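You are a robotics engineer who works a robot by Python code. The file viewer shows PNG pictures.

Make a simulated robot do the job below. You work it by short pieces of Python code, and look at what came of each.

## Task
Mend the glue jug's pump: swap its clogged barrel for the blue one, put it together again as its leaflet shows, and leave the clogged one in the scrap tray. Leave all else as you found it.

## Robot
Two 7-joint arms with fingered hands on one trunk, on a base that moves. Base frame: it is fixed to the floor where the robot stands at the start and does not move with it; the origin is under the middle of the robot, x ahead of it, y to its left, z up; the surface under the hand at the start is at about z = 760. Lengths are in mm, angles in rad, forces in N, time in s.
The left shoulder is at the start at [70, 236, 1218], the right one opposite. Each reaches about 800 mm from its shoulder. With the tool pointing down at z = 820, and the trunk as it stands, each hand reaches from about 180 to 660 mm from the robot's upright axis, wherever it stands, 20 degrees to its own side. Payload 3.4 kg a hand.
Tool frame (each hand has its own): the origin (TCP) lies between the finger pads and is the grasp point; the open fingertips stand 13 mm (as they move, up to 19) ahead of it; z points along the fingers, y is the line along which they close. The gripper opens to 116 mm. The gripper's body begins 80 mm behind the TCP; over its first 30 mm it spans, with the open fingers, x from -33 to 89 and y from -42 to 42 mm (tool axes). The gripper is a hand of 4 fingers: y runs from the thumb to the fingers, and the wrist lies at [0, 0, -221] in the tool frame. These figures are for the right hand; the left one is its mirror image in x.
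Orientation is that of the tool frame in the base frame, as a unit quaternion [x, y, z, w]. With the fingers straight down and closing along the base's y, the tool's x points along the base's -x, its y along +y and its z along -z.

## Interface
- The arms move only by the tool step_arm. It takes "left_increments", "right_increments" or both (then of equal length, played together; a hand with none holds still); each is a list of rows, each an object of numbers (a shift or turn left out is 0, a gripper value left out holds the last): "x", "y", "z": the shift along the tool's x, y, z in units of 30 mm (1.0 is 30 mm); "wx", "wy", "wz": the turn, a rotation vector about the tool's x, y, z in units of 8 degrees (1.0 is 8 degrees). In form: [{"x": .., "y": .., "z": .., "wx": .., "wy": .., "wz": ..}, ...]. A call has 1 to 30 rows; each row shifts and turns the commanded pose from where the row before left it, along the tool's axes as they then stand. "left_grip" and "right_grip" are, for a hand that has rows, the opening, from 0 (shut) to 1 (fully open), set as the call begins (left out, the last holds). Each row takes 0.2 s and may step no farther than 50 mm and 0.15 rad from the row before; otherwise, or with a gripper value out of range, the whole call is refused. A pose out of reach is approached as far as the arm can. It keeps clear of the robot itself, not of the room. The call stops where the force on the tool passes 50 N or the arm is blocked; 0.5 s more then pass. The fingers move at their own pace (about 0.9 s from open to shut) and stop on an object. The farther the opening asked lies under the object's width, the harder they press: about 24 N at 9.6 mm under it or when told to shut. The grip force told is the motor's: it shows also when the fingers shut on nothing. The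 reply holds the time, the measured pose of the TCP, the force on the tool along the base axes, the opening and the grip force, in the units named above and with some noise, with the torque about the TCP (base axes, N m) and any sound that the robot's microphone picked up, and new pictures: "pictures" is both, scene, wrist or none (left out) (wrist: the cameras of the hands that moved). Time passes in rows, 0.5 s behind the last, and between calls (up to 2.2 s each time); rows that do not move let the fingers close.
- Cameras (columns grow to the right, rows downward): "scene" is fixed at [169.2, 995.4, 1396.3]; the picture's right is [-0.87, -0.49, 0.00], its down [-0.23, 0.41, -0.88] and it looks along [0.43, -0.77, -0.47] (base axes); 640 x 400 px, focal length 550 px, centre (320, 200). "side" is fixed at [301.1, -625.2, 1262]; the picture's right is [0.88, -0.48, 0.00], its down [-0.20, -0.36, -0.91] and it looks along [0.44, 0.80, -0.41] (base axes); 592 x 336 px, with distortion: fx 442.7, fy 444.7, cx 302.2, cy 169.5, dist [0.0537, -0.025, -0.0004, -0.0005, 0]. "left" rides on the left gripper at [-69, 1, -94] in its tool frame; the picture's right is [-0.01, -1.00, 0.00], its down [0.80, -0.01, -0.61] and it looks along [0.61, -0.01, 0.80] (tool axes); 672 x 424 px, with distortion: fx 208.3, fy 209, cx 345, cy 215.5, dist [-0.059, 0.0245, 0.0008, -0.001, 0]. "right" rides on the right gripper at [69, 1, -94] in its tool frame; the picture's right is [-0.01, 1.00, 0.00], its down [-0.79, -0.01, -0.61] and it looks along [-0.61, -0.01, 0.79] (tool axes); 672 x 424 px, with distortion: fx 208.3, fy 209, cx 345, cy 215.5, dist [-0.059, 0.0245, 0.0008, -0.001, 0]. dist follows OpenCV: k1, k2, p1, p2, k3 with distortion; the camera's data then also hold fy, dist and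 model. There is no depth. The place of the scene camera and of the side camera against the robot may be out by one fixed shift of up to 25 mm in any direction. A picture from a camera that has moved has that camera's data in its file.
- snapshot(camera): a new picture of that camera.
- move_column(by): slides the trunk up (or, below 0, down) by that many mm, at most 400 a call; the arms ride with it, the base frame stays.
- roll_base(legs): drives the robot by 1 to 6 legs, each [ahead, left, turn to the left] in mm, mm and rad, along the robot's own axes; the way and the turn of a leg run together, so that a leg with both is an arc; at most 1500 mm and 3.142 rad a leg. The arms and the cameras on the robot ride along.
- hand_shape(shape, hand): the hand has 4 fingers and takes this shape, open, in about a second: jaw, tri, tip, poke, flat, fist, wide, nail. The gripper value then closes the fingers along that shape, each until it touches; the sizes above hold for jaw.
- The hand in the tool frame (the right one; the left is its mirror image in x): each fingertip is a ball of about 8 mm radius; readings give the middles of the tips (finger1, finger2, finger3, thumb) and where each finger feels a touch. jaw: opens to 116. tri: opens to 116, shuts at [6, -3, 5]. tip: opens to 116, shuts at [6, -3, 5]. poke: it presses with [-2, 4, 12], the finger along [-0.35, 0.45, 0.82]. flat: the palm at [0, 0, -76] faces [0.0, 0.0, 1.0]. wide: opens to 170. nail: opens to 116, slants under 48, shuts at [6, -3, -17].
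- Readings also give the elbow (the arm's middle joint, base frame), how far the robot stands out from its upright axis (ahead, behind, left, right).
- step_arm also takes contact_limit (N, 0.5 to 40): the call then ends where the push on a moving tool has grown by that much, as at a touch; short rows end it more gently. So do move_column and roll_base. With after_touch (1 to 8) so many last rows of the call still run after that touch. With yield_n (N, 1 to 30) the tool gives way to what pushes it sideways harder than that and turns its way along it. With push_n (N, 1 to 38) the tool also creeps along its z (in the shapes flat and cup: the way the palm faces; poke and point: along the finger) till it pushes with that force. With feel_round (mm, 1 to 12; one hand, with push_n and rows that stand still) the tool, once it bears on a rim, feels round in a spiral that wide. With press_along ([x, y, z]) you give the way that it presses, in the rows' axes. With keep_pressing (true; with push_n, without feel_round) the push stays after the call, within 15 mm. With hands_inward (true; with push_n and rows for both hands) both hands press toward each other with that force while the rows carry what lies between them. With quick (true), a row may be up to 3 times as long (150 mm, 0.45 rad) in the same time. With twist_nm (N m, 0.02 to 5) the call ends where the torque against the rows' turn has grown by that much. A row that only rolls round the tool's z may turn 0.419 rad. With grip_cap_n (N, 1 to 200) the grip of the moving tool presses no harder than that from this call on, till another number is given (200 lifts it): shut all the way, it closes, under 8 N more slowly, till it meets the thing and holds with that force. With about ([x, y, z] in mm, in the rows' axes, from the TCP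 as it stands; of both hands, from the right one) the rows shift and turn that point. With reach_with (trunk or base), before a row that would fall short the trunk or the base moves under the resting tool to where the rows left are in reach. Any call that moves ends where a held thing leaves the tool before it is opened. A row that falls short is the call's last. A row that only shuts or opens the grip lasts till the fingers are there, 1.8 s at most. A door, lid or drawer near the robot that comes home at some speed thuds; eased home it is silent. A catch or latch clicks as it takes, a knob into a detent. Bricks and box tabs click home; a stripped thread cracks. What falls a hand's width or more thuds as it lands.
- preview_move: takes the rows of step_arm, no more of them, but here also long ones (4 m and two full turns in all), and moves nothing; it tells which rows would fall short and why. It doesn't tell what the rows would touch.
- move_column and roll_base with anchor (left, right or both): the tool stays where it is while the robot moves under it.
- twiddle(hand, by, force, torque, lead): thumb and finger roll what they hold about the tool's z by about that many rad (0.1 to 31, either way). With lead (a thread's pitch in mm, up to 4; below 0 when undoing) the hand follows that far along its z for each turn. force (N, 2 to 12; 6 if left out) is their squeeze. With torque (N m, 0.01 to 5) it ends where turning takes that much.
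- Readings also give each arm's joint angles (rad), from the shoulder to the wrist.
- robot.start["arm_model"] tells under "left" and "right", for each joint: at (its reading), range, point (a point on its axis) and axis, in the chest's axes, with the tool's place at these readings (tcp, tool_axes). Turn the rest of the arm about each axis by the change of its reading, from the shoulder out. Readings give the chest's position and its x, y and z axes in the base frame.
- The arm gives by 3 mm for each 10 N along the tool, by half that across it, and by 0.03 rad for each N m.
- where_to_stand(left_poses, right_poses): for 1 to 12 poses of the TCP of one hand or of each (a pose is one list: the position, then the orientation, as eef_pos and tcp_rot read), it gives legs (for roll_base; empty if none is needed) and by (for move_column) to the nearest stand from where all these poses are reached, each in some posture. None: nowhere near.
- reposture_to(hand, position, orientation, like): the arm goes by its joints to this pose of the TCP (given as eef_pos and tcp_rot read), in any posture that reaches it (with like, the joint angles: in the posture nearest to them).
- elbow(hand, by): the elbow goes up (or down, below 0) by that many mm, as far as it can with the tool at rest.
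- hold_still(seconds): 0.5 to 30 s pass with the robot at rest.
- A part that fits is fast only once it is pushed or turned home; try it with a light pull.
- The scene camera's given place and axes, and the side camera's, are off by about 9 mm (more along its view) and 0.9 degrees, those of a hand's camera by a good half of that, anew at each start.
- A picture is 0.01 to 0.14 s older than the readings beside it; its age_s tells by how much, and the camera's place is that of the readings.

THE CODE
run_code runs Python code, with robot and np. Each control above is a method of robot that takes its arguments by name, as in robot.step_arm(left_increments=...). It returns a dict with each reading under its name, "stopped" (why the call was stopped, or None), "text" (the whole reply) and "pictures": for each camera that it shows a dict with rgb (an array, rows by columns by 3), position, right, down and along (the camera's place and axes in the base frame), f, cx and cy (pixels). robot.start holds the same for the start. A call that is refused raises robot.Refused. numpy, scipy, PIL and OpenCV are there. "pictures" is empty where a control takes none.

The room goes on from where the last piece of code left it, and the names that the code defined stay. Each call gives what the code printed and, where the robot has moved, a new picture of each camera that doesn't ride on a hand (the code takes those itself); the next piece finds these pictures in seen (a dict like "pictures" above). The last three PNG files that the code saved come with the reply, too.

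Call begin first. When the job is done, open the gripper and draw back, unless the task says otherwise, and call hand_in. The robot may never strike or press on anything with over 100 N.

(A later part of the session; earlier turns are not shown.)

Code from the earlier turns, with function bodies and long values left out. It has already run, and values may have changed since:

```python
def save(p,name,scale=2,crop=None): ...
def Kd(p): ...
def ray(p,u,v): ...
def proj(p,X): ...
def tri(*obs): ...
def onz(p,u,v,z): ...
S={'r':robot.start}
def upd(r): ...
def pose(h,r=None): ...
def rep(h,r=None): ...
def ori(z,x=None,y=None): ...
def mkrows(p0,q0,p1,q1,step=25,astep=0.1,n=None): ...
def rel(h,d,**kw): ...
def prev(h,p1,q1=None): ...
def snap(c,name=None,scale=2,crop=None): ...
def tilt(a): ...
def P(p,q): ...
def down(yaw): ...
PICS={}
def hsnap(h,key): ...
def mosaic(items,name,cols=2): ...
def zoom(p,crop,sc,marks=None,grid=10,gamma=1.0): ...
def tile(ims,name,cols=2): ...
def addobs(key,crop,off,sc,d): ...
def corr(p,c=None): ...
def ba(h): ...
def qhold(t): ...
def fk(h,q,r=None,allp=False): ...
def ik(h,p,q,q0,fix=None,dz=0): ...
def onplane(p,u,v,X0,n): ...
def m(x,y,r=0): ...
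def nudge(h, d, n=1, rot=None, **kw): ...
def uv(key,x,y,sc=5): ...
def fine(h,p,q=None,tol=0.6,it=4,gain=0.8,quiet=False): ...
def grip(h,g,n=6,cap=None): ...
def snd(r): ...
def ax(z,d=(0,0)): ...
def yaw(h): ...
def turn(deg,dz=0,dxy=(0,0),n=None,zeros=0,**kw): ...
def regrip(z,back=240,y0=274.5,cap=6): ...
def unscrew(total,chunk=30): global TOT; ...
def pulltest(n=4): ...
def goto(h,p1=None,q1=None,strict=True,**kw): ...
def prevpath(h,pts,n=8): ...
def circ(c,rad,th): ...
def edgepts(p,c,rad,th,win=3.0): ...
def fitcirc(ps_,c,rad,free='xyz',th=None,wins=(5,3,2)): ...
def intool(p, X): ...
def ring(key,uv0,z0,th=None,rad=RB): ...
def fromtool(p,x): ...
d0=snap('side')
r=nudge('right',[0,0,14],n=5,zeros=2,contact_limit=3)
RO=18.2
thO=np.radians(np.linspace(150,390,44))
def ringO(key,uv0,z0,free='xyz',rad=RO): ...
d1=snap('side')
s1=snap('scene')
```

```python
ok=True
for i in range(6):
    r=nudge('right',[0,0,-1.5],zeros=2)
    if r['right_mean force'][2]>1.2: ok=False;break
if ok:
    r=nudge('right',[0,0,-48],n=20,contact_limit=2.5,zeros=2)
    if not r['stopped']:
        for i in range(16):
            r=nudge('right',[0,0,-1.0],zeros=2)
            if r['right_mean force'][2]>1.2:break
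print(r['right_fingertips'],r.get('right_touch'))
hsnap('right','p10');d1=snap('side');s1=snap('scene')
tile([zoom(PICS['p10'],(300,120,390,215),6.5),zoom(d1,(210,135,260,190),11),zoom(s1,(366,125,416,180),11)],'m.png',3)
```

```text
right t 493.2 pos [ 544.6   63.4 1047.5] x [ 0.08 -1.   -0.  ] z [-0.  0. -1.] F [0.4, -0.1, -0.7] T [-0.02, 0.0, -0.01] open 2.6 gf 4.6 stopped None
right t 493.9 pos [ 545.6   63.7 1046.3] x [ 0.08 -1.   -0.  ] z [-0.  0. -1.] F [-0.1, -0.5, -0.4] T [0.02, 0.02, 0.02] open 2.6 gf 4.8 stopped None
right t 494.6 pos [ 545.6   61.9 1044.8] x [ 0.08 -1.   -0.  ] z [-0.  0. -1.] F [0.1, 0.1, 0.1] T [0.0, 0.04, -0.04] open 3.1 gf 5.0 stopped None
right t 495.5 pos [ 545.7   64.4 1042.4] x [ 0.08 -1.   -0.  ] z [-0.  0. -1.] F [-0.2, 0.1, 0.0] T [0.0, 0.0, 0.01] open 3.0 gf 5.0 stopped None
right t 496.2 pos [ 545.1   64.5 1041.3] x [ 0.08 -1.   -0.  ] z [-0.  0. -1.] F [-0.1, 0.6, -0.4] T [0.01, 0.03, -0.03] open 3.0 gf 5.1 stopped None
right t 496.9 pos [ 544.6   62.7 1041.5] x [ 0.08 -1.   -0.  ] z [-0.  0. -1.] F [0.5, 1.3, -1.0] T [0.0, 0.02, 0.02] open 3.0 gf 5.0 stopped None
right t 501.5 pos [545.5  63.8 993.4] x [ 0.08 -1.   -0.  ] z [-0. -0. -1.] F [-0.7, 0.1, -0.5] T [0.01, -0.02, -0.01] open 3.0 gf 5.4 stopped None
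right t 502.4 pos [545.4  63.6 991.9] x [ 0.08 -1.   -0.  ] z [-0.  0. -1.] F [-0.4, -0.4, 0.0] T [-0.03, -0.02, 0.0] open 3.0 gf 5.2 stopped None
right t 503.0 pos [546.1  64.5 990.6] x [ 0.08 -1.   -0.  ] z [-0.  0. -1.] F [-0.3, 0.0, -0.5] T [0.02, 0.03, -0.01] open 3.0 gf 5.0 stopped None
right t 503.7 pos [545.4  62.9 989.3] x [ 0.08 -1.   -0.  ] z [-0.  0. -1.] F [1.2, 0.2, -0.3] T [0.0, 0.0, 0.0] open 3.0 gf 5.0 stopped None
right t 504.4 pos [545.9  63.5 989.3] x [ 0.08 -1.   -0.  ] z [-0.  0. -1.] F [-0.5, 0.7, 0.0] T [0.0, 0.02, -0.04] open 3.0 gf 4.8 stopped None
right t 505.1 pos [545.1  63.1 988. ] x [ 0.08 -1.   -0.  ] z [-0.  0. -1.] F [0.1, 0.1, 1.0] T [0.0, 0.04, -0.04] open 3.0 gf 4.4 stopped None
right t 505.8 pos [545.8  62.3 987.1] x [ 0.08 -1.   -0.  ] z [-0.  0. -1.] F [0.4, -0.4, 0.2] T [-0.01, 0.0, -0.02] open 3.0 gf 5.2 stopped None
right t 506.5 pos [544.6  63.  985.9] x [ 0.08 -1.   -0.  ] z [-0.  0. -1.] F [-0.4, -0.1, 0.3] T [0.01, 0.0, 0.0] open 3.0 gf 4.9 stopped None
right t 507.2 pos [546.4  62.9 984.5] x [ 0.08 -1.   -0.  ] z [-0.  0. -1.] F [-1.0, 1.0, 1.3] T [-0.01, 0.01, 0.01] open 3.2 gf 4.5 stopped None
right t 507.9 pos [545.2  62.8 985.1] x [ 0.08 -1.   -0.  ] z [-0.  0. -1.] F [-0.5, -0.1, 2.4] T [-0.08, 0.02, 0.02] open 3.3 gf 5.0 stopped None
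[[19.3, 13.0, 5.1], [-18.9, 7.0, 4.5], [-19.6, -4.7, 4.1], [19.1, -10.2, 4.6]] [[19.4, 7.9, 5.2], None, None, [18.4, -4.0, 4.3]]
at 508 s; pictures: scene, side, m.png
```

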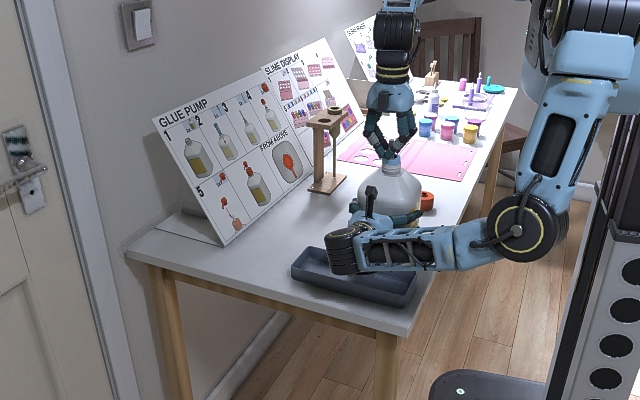

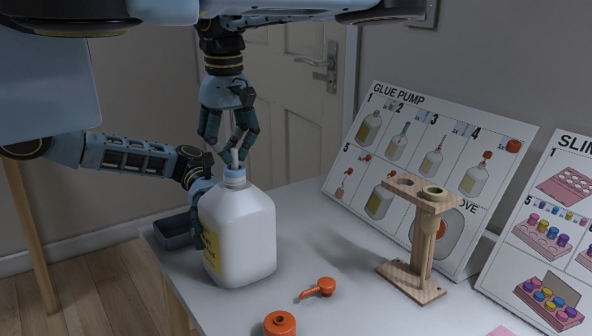

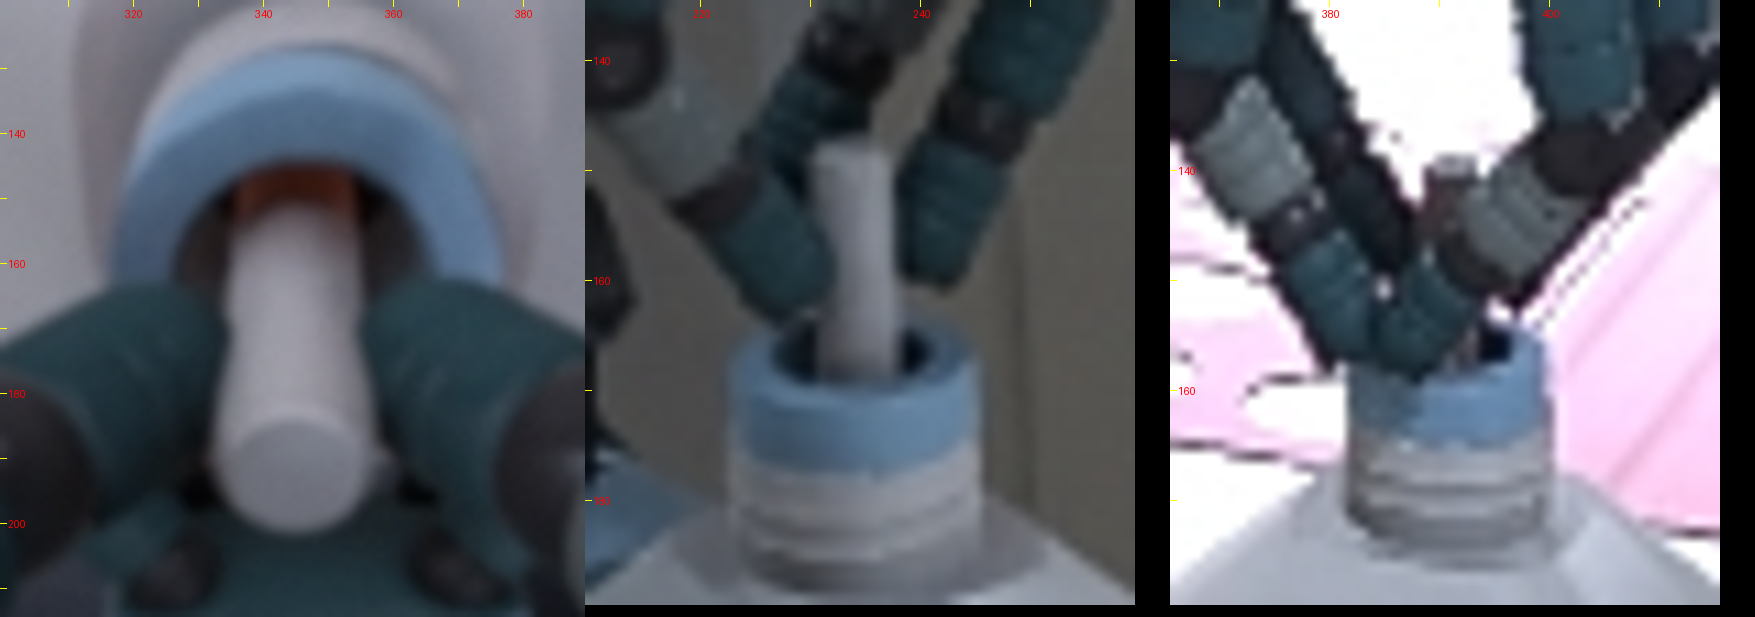

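```python
nudge('right',[0,0,0.6],quiet=True)
grip('right',0.15,n=3,cap=10);r=grip('right',0.4,n=2)
assert not r.get('right_touch')
nudge('right',[0,0,35],n=5)
goto('right',ax(1025),down(274.5),step=10);hsnap('right','q0')
dq=snap('side');sq=snap('scene')
goto('right',[560,-120,1020],down(320),grip=0.55)
goto('right',[545,-150,900],down(364.5))
goto('right',[530.3,-149.5,830],down(364.5));hsnap('right','q1')
goto('right',[530.3,-149.5,781.5],down(364.5),step=6,contact_limit=3);hsnap('right','q2')
tile([zoom(PICS['q0'],(305,125,385,205),7),zoom(PICS['q2'],(280,145,410,265),4.7),zoom(dq,(210,135,260,190),11),zoom(sq,(366,125,416,180),11)],'m.png',2)
```

```text
right t 509.6 pos [545.6  63.1 984.7] x [ 0.08 -1.   -0.  ] z [-0.  0. -1.] F [0.4, -0.5, -0.2] T [-0.02, 0.01, 0.0] open 17.5 gf 0.1 stopped None
  tips [[19.4, 16.9, 4.6], [-18.1, 15.5, 4.6], [-19.9, -16.8, 5.2], [18.7, -16.5, 5.2]] touch None meanF [-0.2, 0.14, 0.79]
right t 510.6 pos [545.6  63.2 984.7] x [ 0.08 -1.   -0.  ] z [-0.  0. -1.] F [-0.9, -0.1, 0.9] T [0.01, 0.01, -0.01] open 46.3 gf 0.0 stopped None
  tips [[19.1, 30.4, 5.2], [-19.3, 31.3, 5.7], [-20.0, -30.5, 4.8], [18.9, -31.1, 5.9]] touch None meanF [0.05, 0.04, 0.34]
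right t 512.2 pos [ 545.9   61.8 1017.8] x [ 0.08 -1.    0.01] z [ 0.   -0.01 -1.  ] F [0.3, -0.4, 0.9] T [-0.03, 0.02, 0.05] open 46.3 gf 0.1 stopped None
right t 513.0 pos [ 544.1   46.3 1025.7] x [ 0.08 -1.   -0.  ] z [-0.  0. -1.] F [0.6, -0.3, 0.4] T [0.01, 0.0, 0.01] open 46.3 gf 0.1 stopped None
right t 515.3 pos [ 556.2 -122.  1022.1] x [ 0.77 -0.64  0.  ] z [ 0. -0. -1.] F [0.4, 0.3, -0.4] T [0.03, 0.02, 0.02] open 63.8 gf 0.1 stopped None
right t 517.5 pos [ 549.  -148.6  898.6] x [1.   0.08 0.  ] z [ 0. -0. -1.] F [-0.3, 0.3, -0.8] T [-0.03, -0.05, 0.01] open 63.8 gf 0.1 stopped None
right t 518.6 pos [ 526.8 -151.5  828.6] x [ 1.    0.08 -0.  ] z [ 0. -0. -1.] F [-0.6, 1.0, -0.3] T [-0.03, 0.03, -0.04] open 63.8 gf 0.0 stopped None
right t 521.1 pos [ 532.4 -148.4  782.7] x [ 1.    0.08 -0.  ] z [-0.  0. -1.] F [-0.1, -0.1, 0.4] T [0.04, 0.01, -0.01] open 63.8 gf 0.0 stopped None
at 521 s; pictures: scene, side, m.png
```

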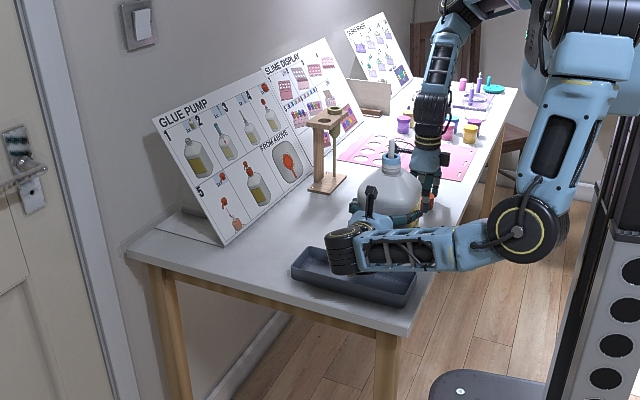

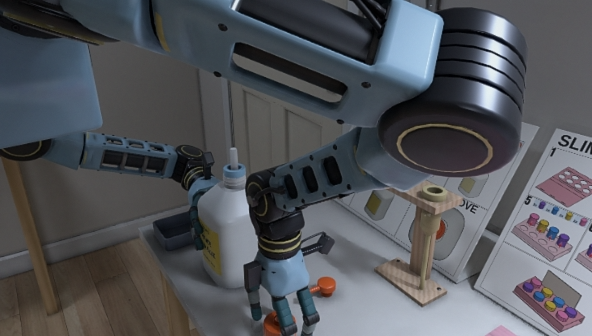

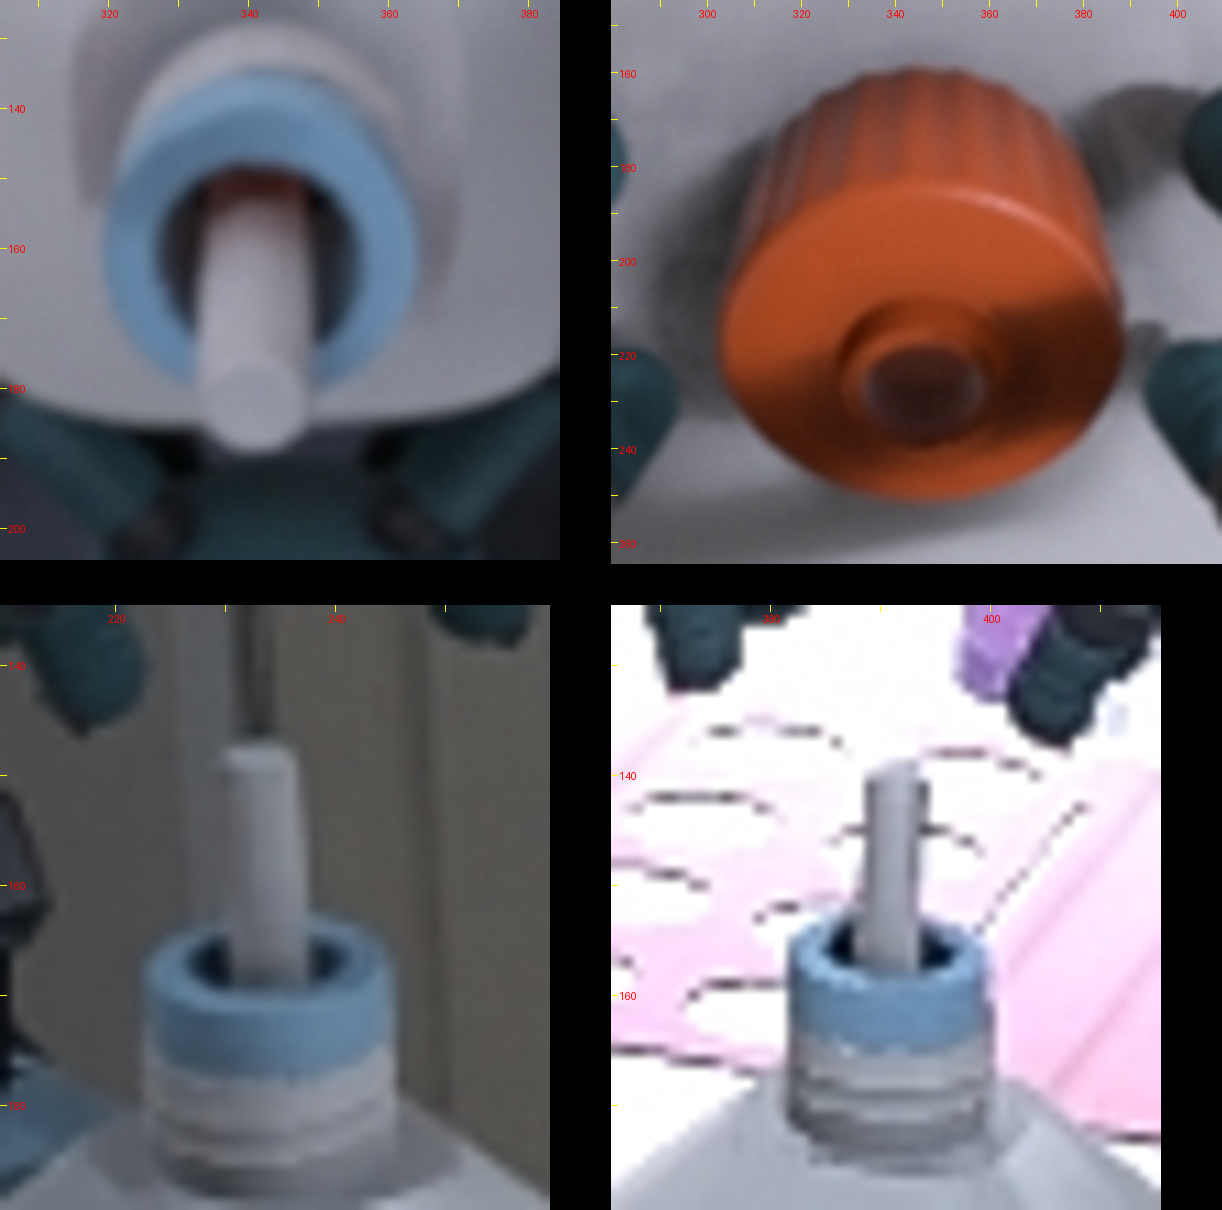

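```python
nudge('right',[-1.5,-1.8,-0.8],zeros=2)
grip('right',0.0,n=8,cap=6);hsnap('right','q3')
nudge('right',[0,0,15],n=5)
goto('right',[545,-140,900],down(364.5))
goto('right',[560,-110,1040],down(320))
goto('right',ax(1040),down(274.5))
goto('right',ax(1022),down(274.5),step=5,contact_limit=3)
print(S['r']['right_fingertips'],S['r'].get('right_touch'))
hsnap('right','q4');d1=snap('side');s1=snap('scene')
tile([zoom(PICS['q3'],(280,125,410,265),4.5),zoom(PICS['q4'],(280,125,410,265),4.5),zoom(d1,(205,115,260,190),9),zoom(s1,(366,110,421,180),9)],'m.png',2)
```

```text
right t 521.7 pos [ 530.1 -148.7  781.2] x [ 1.    0.08 -0.  ] z [-0.  0. -1.] F [-0.4, 0.4, 0.6] T [-0.01, -0.02, -0.02] open 63.8 gf 0.0 stopped None
right t 524.9 pos [ 530.1 -148.9  781.1] x [ 1.    0.08 -0.  ] z [-0.  0. -1.] F [0.3, 0.0, 0.1] T [-0.02, 0.04, -0.02] open 29.5 gf 4.3 stopped None
  tips [[19.5, 24.8, 5.1], [-18.9, 24.1, 5.2], [-18.3, -23.6, 4.6], [19.8, -22.8, 5.2]] touch [[15.5, 19.3, 4.7], [-15.3, 19.1, 4.9], [-15.4, -18.1, 4.4], [15.3, -17.7, 4.7]] meanF [-0.05, 0.16, 0.07]
right t 526.3 pos [ 529.6 -148.2  796.4] x [ 1.    0.08 -0.  ] z [-0.  0. -1.] F [-0.8, -0.7, 0.4] T [0.01, 0.02, 0.02] open 29.5 gf 4.9 stopped None
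right t 528.0 pos [ 545.6 -141.6  899. ] x [ 1.    0.08 -0.  ] z [ 0. -0. -1.] F [-0.2, 0.2, -0.7] T [-0.03, -0.02, 0.01] open 29.6 gf 4.4 stopped None
right t 530.2 pos [ 560.4 -110.6 1040.9] x [ 0.77 -0.64  0.  ] z [ 0.  0. -1.] F [0.8, 0.1, 0.2] T [-0.02, 0.02, -0.01] open 31.1 gf 4.4 stopped None
right t 532.6 pos [ 541.8   46.5 1039.6] x [ 0.07 -1.   -0.  ] z [-0. -0. -1.] F [0.1, 1.3, -0.1] T [0.0, -0.02, 0.02] open 29.6 gf 4.4 stopped None
right t 533.9 pos [ 544.1   44.1 1022.8] x [ 0.08 -1.   -0.  ] z [-0.01  0.   -1.  ] F [-0.1, 0.1, 0.6] T [-0.01, 0.02, -0.03] open 29.6 gf 4.7 stopped None
[[19.0, 23.5, 5.0], [-18.7, 24.0, 5.1], [-19.4, -23.4, 5.6], [17.9, -22.8, 4.7]] [[15.5, 18.0, 4.9], [-14.4, 19.4, 5.3], [-15.3, -17.8, 4.9], [14.3, -18.1, 5.2]]
at 534 s; pictures: scene, side, m.png
```

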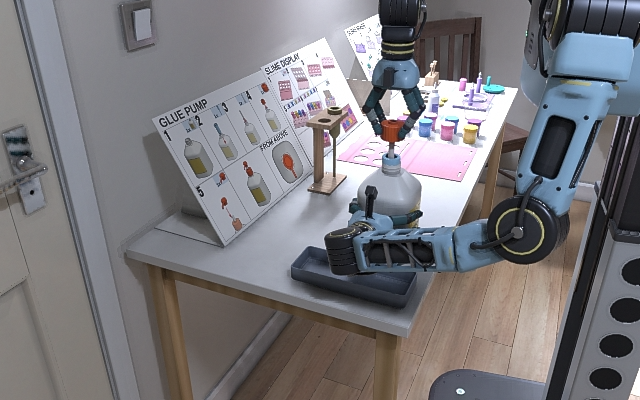

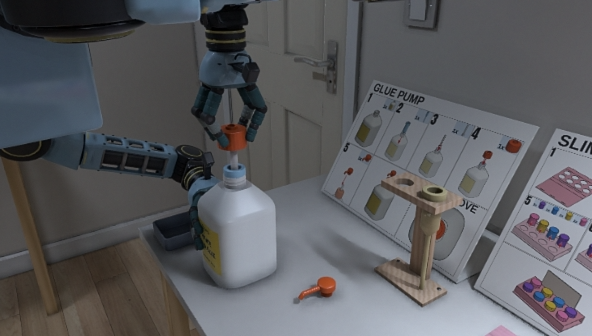

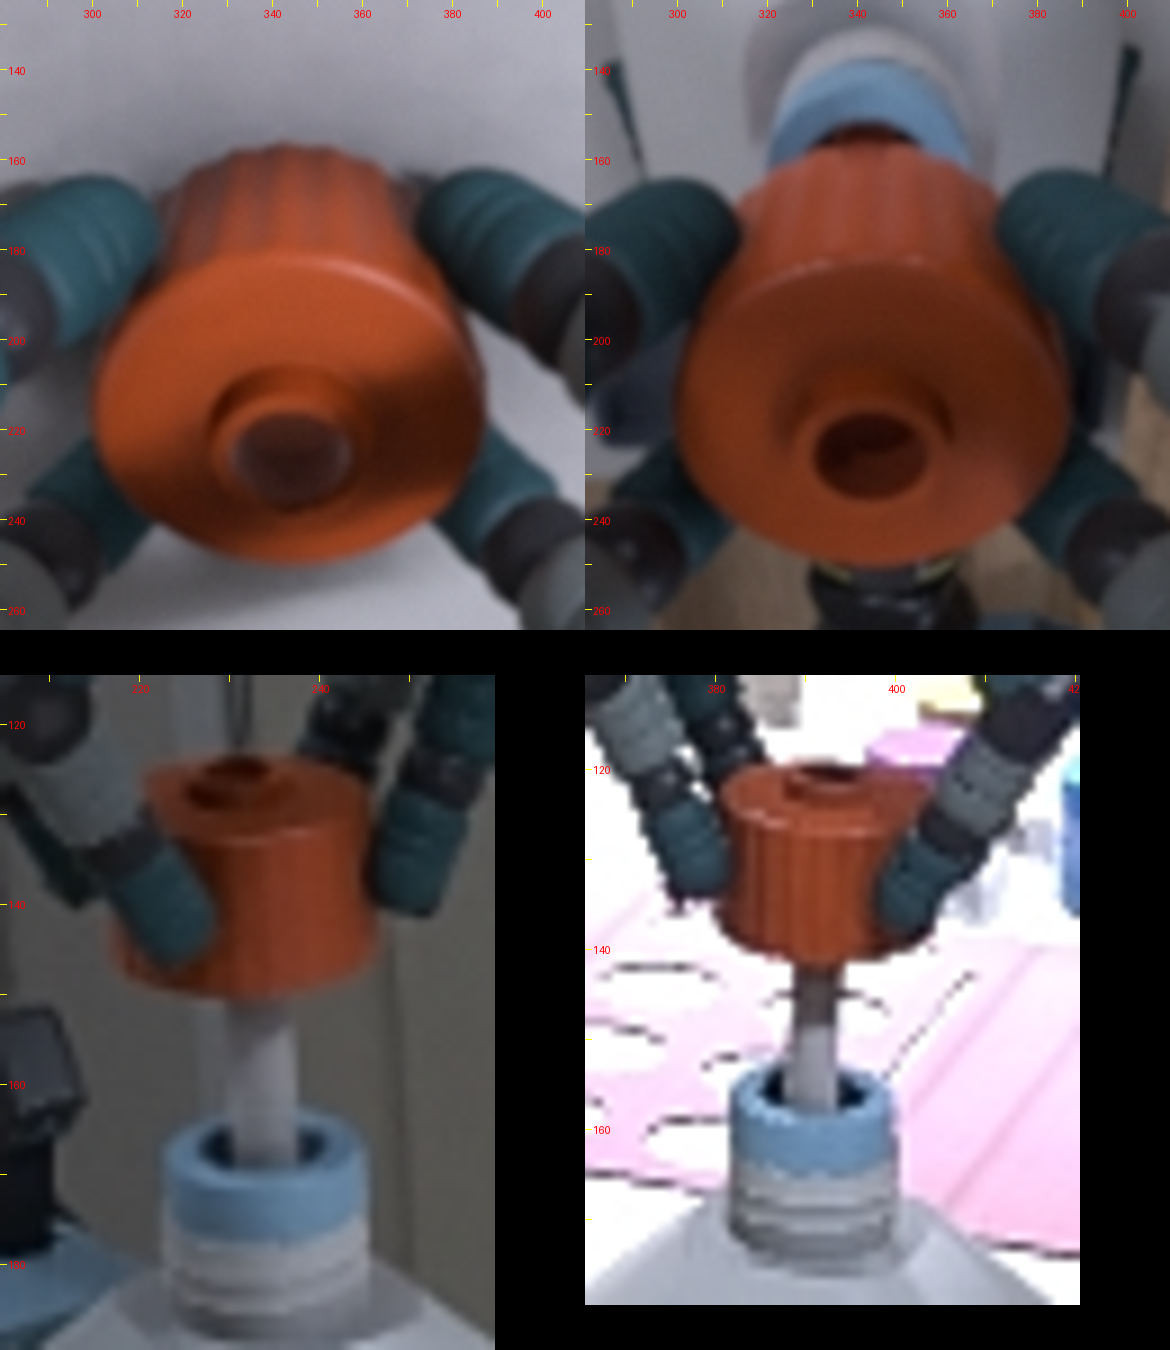

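```python
nudge('right',[1.4,-0.2,-4],n=2,quiet=True)
r=nudge('right',[0,0,-22],n=10,contact_limit=2.5,zeros=2)
for i in range(14):
    r=nudge('right',[0,0,-1.2],zeros=2)
    if r['right_mean force'][2]>1.2:break
hsnap('right','q5');d1=snap('side');s1=snap('scene')
tile([zoom(PICS['q5'],(280,125,410,265),4.5),zoom(d1,(205,125,260,195),9),zoom(s1,(366,115,421,185),9)],'m.png',3)
```

```text
right t 537.3 pos [545.2  45.5 996.5] x [ 0.08 -1.   -0.  ] z [-0.  0. -1.] F [-0.2, 0.1, -0.9] T [0.04, 0.05, 0.0] open 29.6 gf 4.5 stopped None
right t 538.0 pos [545.9  43.2 996.4] x [ 0.08 -1.   -0.  ] z [-0.  0. -1.] F [-0.3, -0.5, -0.1] T [0.02, -0.01, -0.01] open 29.6 gf 3.8 stopped None
right t 539.0 pos [546.4  44.4 994.3] x [ 0.08 -1.   -0.  ] z [-0.  0. -1.] F [1.2, 0.6, -0.5] T [-0.01, -0.03, 0.0] open 29.6 gf 4.1 stopped None
right t 539.7 pos [545.6  44.4 992.8] x [ 0.08 -1.   -0.  ] z [-0.  0. -1.] F [0.5, -0.5, -0.5] T [-0.04, -0.02, 0.02] open 29.6 gf 4.0 stopped None
right t 540.6 pos [545.4  43.6 991.9] x [ 0.08 -1.   -0.  ] z [-0.  0. -1.] F [1.0, -0.3, -0.1] T [-0.02, -0.03, -0.05] open 29.6 gf 4.9 stopped None
right t 541.4 pos [544.4  44.6 990. ] x [ 0.08 -1.   -0.  ] z [-0.  0. -1.] F [1.1, 0.0, 0.1] T [-0.02, 0.01, -0.02] open 29.6 gf 4.7 stopped None
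right t 542.4 pos [545.8  44.9 989.4] x [ 0.08 -1.   -0.  ] z [-0.  0. -1.] F [0.8, 0.4, -0.1] T [-0.04, -0.02, 0.02] open 29.6 gf 3.9 stopped None
right t 543.3 pos [545.1  43.7 987.2] x [ 0.08 -1.   -0.  ] z [-0.  0. -1.] F [-0.3, -0.3, 0.0] T [-0.02, -0.02, 0.03] open 29.5 gf 4.3 stopped None
right t 544.0 pos [544.6  44.5 985.6] x [ 0.08 -1.   -0.  ] z [-0.  0. -1.] F [0.3, -0.2, 0.5] T [-0.03, -0.01, 0.0] open 29.2 gf 4.2 stopped None
right t 544.7 pos [545.8  44.3 985.3] x [ 0.08 -1.   -0.  ] z [-0.  0. -1.] F [-0.4, 0.1, -1.5] T [-0.02, -0.04, 0.0] open 29.2 gf 4.0 stopped None
right t 545.5 pos [544.4  44.1 983.7] x [ 0.08 -1.   -0.  ] z [-0.  0. -1.] F [-0.3, 0.2, -0.1] T [0.03, 0.02, -0.02] open 29.2 gf 4.0 stopped None
right t 546.2 pos [545.6  44.3 983. ] x [ 0.08 -1.   -0.  ] z [-0.  0. -1.] F [-0.5, -0.3, 0.1] T [0.01, -0.01, 0.01] open 29.2 gf 4.1 stopped None
right t 546.9 pos [545.1  43.6 983.1] x [ 0.08 -1.   -0.  ] z [-0.  0. -1.] F [-0.5, 0.0, -0.9] T [-0.02, 0.01, -0.03] open 29.2 gf 4.3 stopped None
right t 547.6 pos [545.   45.2 982.4] x [ 0.08 -1.   -0.  ] z [-0.  0. -1.] F [0.7, 0.1, -0.2] T [0.01, 0.0, -0.05] open 29.2 gf 3.8 stopped None
right t 548.5 pos [545.4  43.5 978.8] x [ 0.08 -1.   -0.  ] z [-0.  0. -1.] F [0.2, 0.2, 0.0] T [0.03, 0.01, 0.01] open 29.2 gf 4.0 stopped None
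at 548 s; pictures: scene, side, m.png
```

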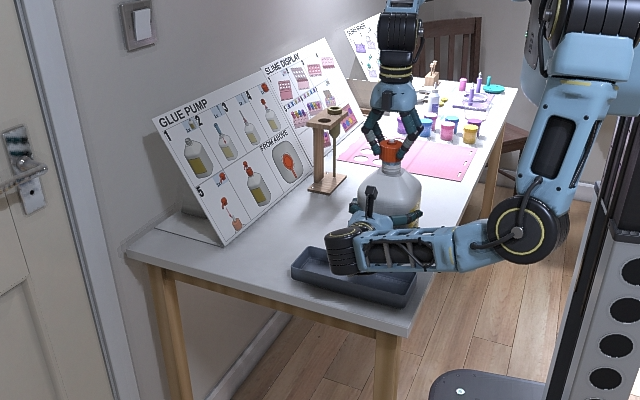

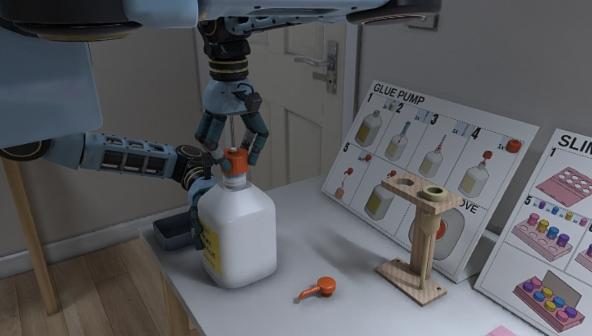

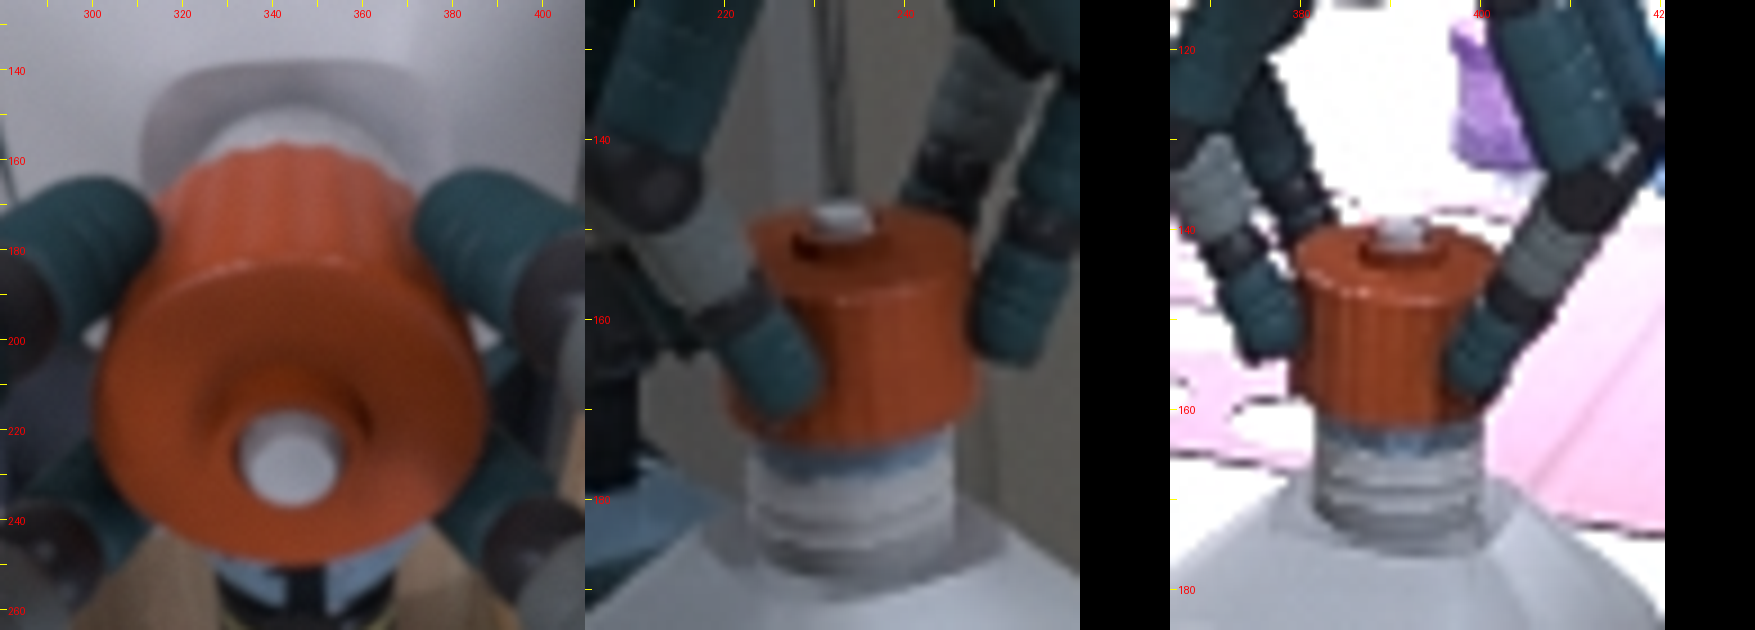

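```python
nudge('right',[-0.8,0.3,-5],n=3,zeros=2)
for i in range(4):
    F=np.array(S['r'].get('right_mean force') or S['r']['right_wrist_force'])
    r=turn(60,dxy=np.clip(0.15*F[:2],-0.8,0.8),n=6,zeros=2);print('   ',r['right_mean force'])
for i in range(14):
    F=np.array(S['r'].get('right_mean force') or S['r']['right_wrist_force'])
    r=nudge('right',np.r_[np.clip(0.15*F[:2],-0.5,0.5),-1.0],zeros=2)
    if r['right_mean force'][2]>1.8:break
hsnap('right','q6');d1=snap('side');s1=snap('scene')
tile([zoom(PICS['q6'],(280,125,410,275),4.5),zoom(d1,(205,125,260,195),9),zoom(s1,(366,115,421,185),9)],'m.png',3)
```

```text
right t 549.5 pos [544.5  45.2 974.3] x [ 0.08 -1.   -0.  ] z [-0.  0. -1.] F [1.0, -0.7, -0.6] T [0.0, 0.02, -0.04] open 29.2 gf 4.1 stopped None
yaw 334.3 [544.3  44.3 975. ] F [-0.1, -0.5, 0.1] T [0.0, 0.02, 0.03] op 31.0 j7 0.766 | L F [0.1, 1.4, -1.3] T [-0.02, -0.07, 0.03] [540.4  66.6 836.2] 
    [-0.03, -0.36, -0.29]
yaw 34.4 [544.6  44.2 975.1] F [-0.6, -1.3, 0.0] T [0.02, 0.0, 0.0] op 30.4 j7 -0.276 | L F [0.9, 1.9, 0.0] T [-0.07, -0.05, 0.03] [540.4  66.6 836.2] 
    [-0.21, 0.09, -0.44]
yaw 94.4 [544.4  44.6 975. ] F [-0.4, -1.0, -0.7] T [-0.01, -0.01, -0.01] op 31.0 j7 -1.326 | L F [0.6, 2.2, 0.0] T [-0.04, 0.0, 0.03] [540.4  66.6 836.3] 
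    [-0.15, 0.26, -0.26]
yaw 154.5 [543.9  44.2 974.9] F [-1.2, 0.1, 0.1] T [-0.01, 0.02, -0.01] op 30.6 j7 -2.368 | L F [0.8, 2.3, -0.1] T [-0.01, -0.04, 0.02] [540.4  66.6 836.3] 
    [-0.34, -0.51, 0.17]
right t 558.2 pos [545.3  43.6 973.5] x [-0.9   0.43 -0.  ] z [-0. -0. -1.] F [-0.1, -0.8, -0.3] T [-0.01, 0.02, 0.01] open 31.1 gf 4.4 stopped None
right t 559.5 pos [544.9  44.  971.4] x [-0.9   0.43 -0.  ] z [ 0. -0. -1.] F [0.8, -0.4, 0.3] T [0.0, -0.01, -0.01] open 31.2 gf 4.4 stopped None
right t 560.8 pos [544.6  44.6 971.9] x [-0.9   0.43 -0.  ] z [ 0. -0. -1.] F [0.7, -0.2, -0.3] T [0.0, 0.03, -0.02] open 31.3 gf 4.2 stopped None
right t 562.1 pos [543.6  43.6 970.4] x [-0.9   0.43 -0.  ] z [-0. -0. -1.] F [-0.3, 0.6, 0.1] T [0.02, 0.04, 0.01] open 31.5 gf 4.2 stopped None
right t 563.4 pos [543.8  43.3 970.2] x [-0.9   0.43 -0.  ] z [-0. -0. -1.] F [-1.2, -0.3, 0.6] T [-0.02, 0.05, -0.05] open 31.5 gf 4.2 stopped None
right t 564.7 pos [543.5  44.3 968.4] x [-0.9   0.43  0.  ] z [-0.   -0.01 -1.  ] F [-0.9, -2.1, 2.1] T [-0.01, 0.08, -0.01] open 30.1 gf 6.0 stopped None
at 565 s; pictures: scene, side, m.png
```

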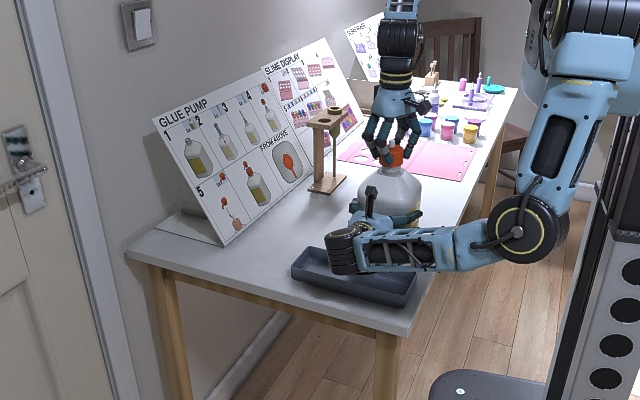

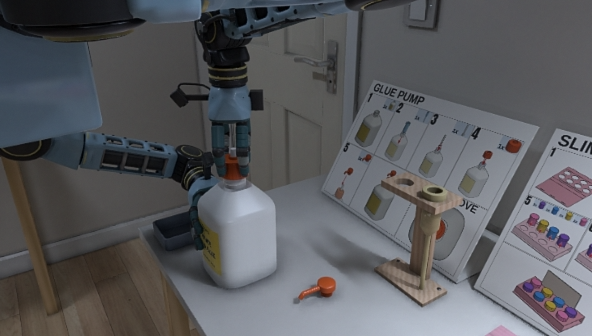

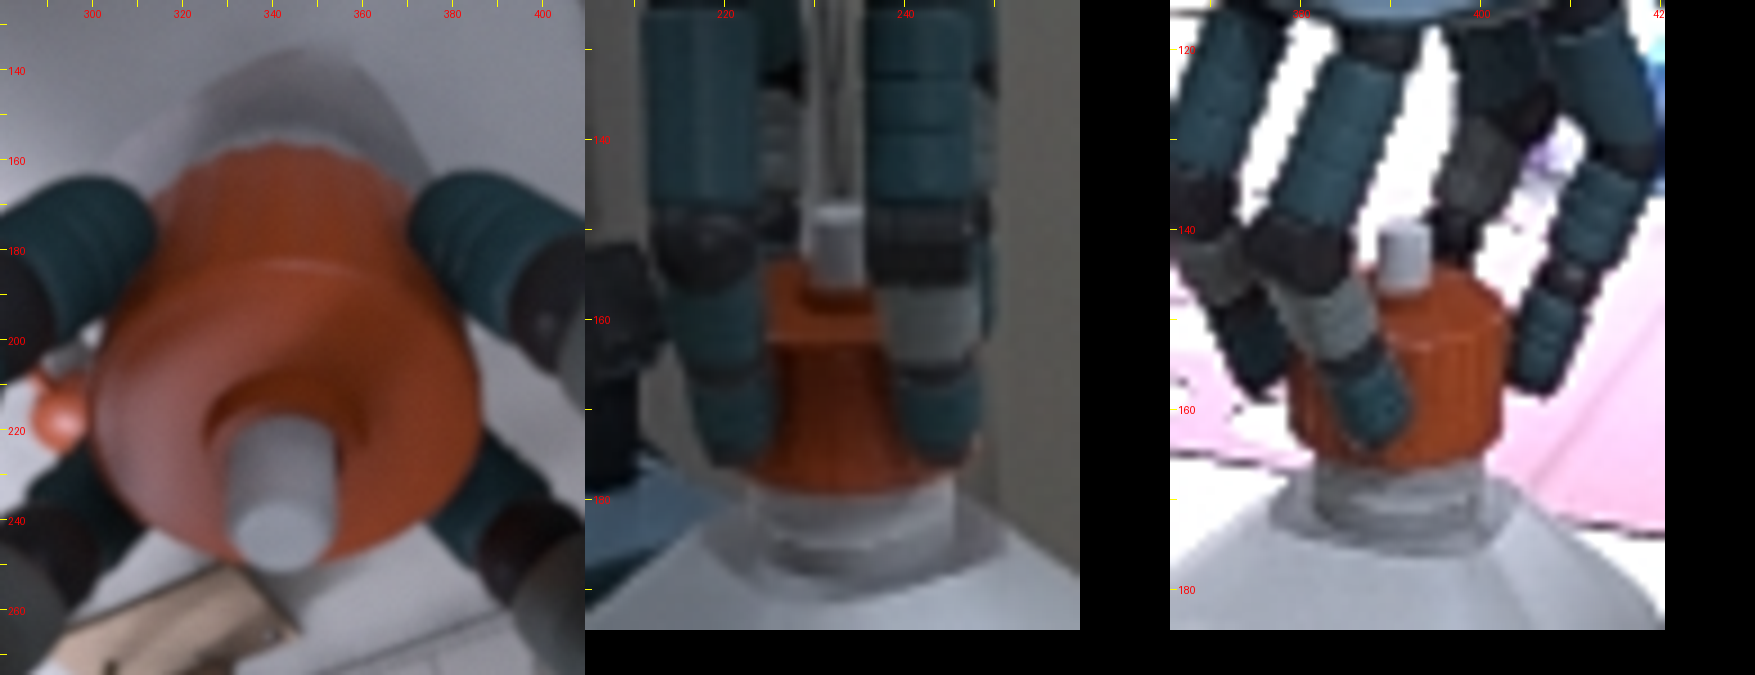

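```python
TIN=0
def screw(total,chunk=30,push=3.0,tmax=0.25):
    global TIN
    for i in range(int(total/chunk)):
        F=np.array(S['r'].get('right_mean force') or S['r']['right_wrist_force'])
        dz=np.clip(-0.28*chunk/30+0.22*(F[2]-push),-1.0,0.6)
        r=turn(-chunk,dz=dz,dxy=np.clip(0.12*F[:2],-0.8,0.8),n=max(2,int(chunk/7.5)),zeros=2,twist_nm=tmax);TIN+=chunk
        print('   TIN',TIN,r.get('right_mean force'))
        if r['stopped'] or abs(r['right_ft_torque'][2])>tmax: return False
    return True
nudge('right',[-0.2,-0.4,0],zeros=2)
ok=screw(240)
hsnap('right','q7');d1=snap('side');s1=snap('scene')
tile([zoom(PICS['q7'],(280,125,410,275),4.5),zoom(d1,(205,125,260,195),9),zoom(s1,(366,115,421,185),9)],'m.png',3)
```

```text
right t 566.0 pos [543.6  44.1 968.5] x [-0.9   0.43  0.  ] z [-0.   -0.01 -1.  ] F [-0.3, -0.3, -0.5] T [0.01, -0.01, 0.02] open 29.7 gf 4.1 stopped None
yaw 124.3 [543.4  44.2 967.4] F [-2.4, 0.6, -0.2] T [0.02, 0.04, 0.01] op 30.1 j7 -1.843 | L F [1.5, 2.1, -0.2] T [-0.03, -0.04, 0.03] [540.4  66.7 836.2] 
   TIN 30 [-2.36, 0.73, -0.09]
yaw 94.5 [543.8  44.5 967.5] F [-1.6, 0.6, -0.5] T [0.0, 0.05, -0.02] op 30.0 j7 -1.321 | L F [1.3, 1.6, -0.3] T [-0.04, -0.05, 0.01] [540.4  66.7 836.2] 
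   TIN 60 [-2.23, 0.52, -0.28]
yaw 64.7 [542.5  42.9 966.1] F [-2.7, 1.1, 0.3] T [-0.04, 0.04, 0.04] op 29.9 j7 -0.794 | L F [1.5, 1.1, -0.3] T [-0.04, -0.05, -0.01] [540.4  66.7 836.2] 
   TIN 90 [-2.49, 1.12, 0.44]
yaw 34.6 [542.6  43.  965.8] F [-3.2, 0.6, 2.0] T [-0.04, 0.01, 0.06] op 30.3 j7 -0.274 | L F [1.0, 1.8, -0.5] T [-0.02, 0.01, 0.01] [540.4  66.7 836.3] 
   TIN 120 [-2.51, 0.96, 1.13]
yaw 4.6 [543.2  44.2 965.2] F [2.7, -0.2, 3.1] T [-0.02, -0.01, 0.05] op 30.2 j7 0.25 | L F [-0.7, 2.6, 0.1] T [-0.03, 0.02, 0.03] [540.5  66.7 836.3] 
   TIN 150 [2.11, -0.01, 1.9]
yaw 334.8 [543.5  43.9 964.9] F [1.3, 1.9, 2.6] T [0.0, 0.01, 0.04] op 30.1 j7 0.763 | L F [0.1, 1.4, 0.7] T [-0.03, 0.01, 0.06] [540.4  66.7 836.3] 
   TIN 180 [0.24, -0.19, 3.02]
yaw 304.7 [543.4  44.7 964.5] F [0.8, 1.0, 1.6] T [0.03, 0.09, 0.05] op 30.8 j7 1.292 | L F [0.4, 1.4, 1.2] T [-0.03, -0.1, 0.07] [540.5  66.7 836.2] 
   TIN 210 [1.39, 1.03, 1.84]
yaw 274.6 [543.9  44.7 962.9] F [0.2, -1.7, 4.5] T [0.01, 0.0, 0.05] op 30.9 j7 1.81 | L F [0.6, 2.3, 0.0] T [-0.05, -0.08, 0.03] [540.5  66.7 836.2] 
   TIN 240 [0.62, -1.54, 4.15]
at 581 s; pictures: scene, side, m.png
```

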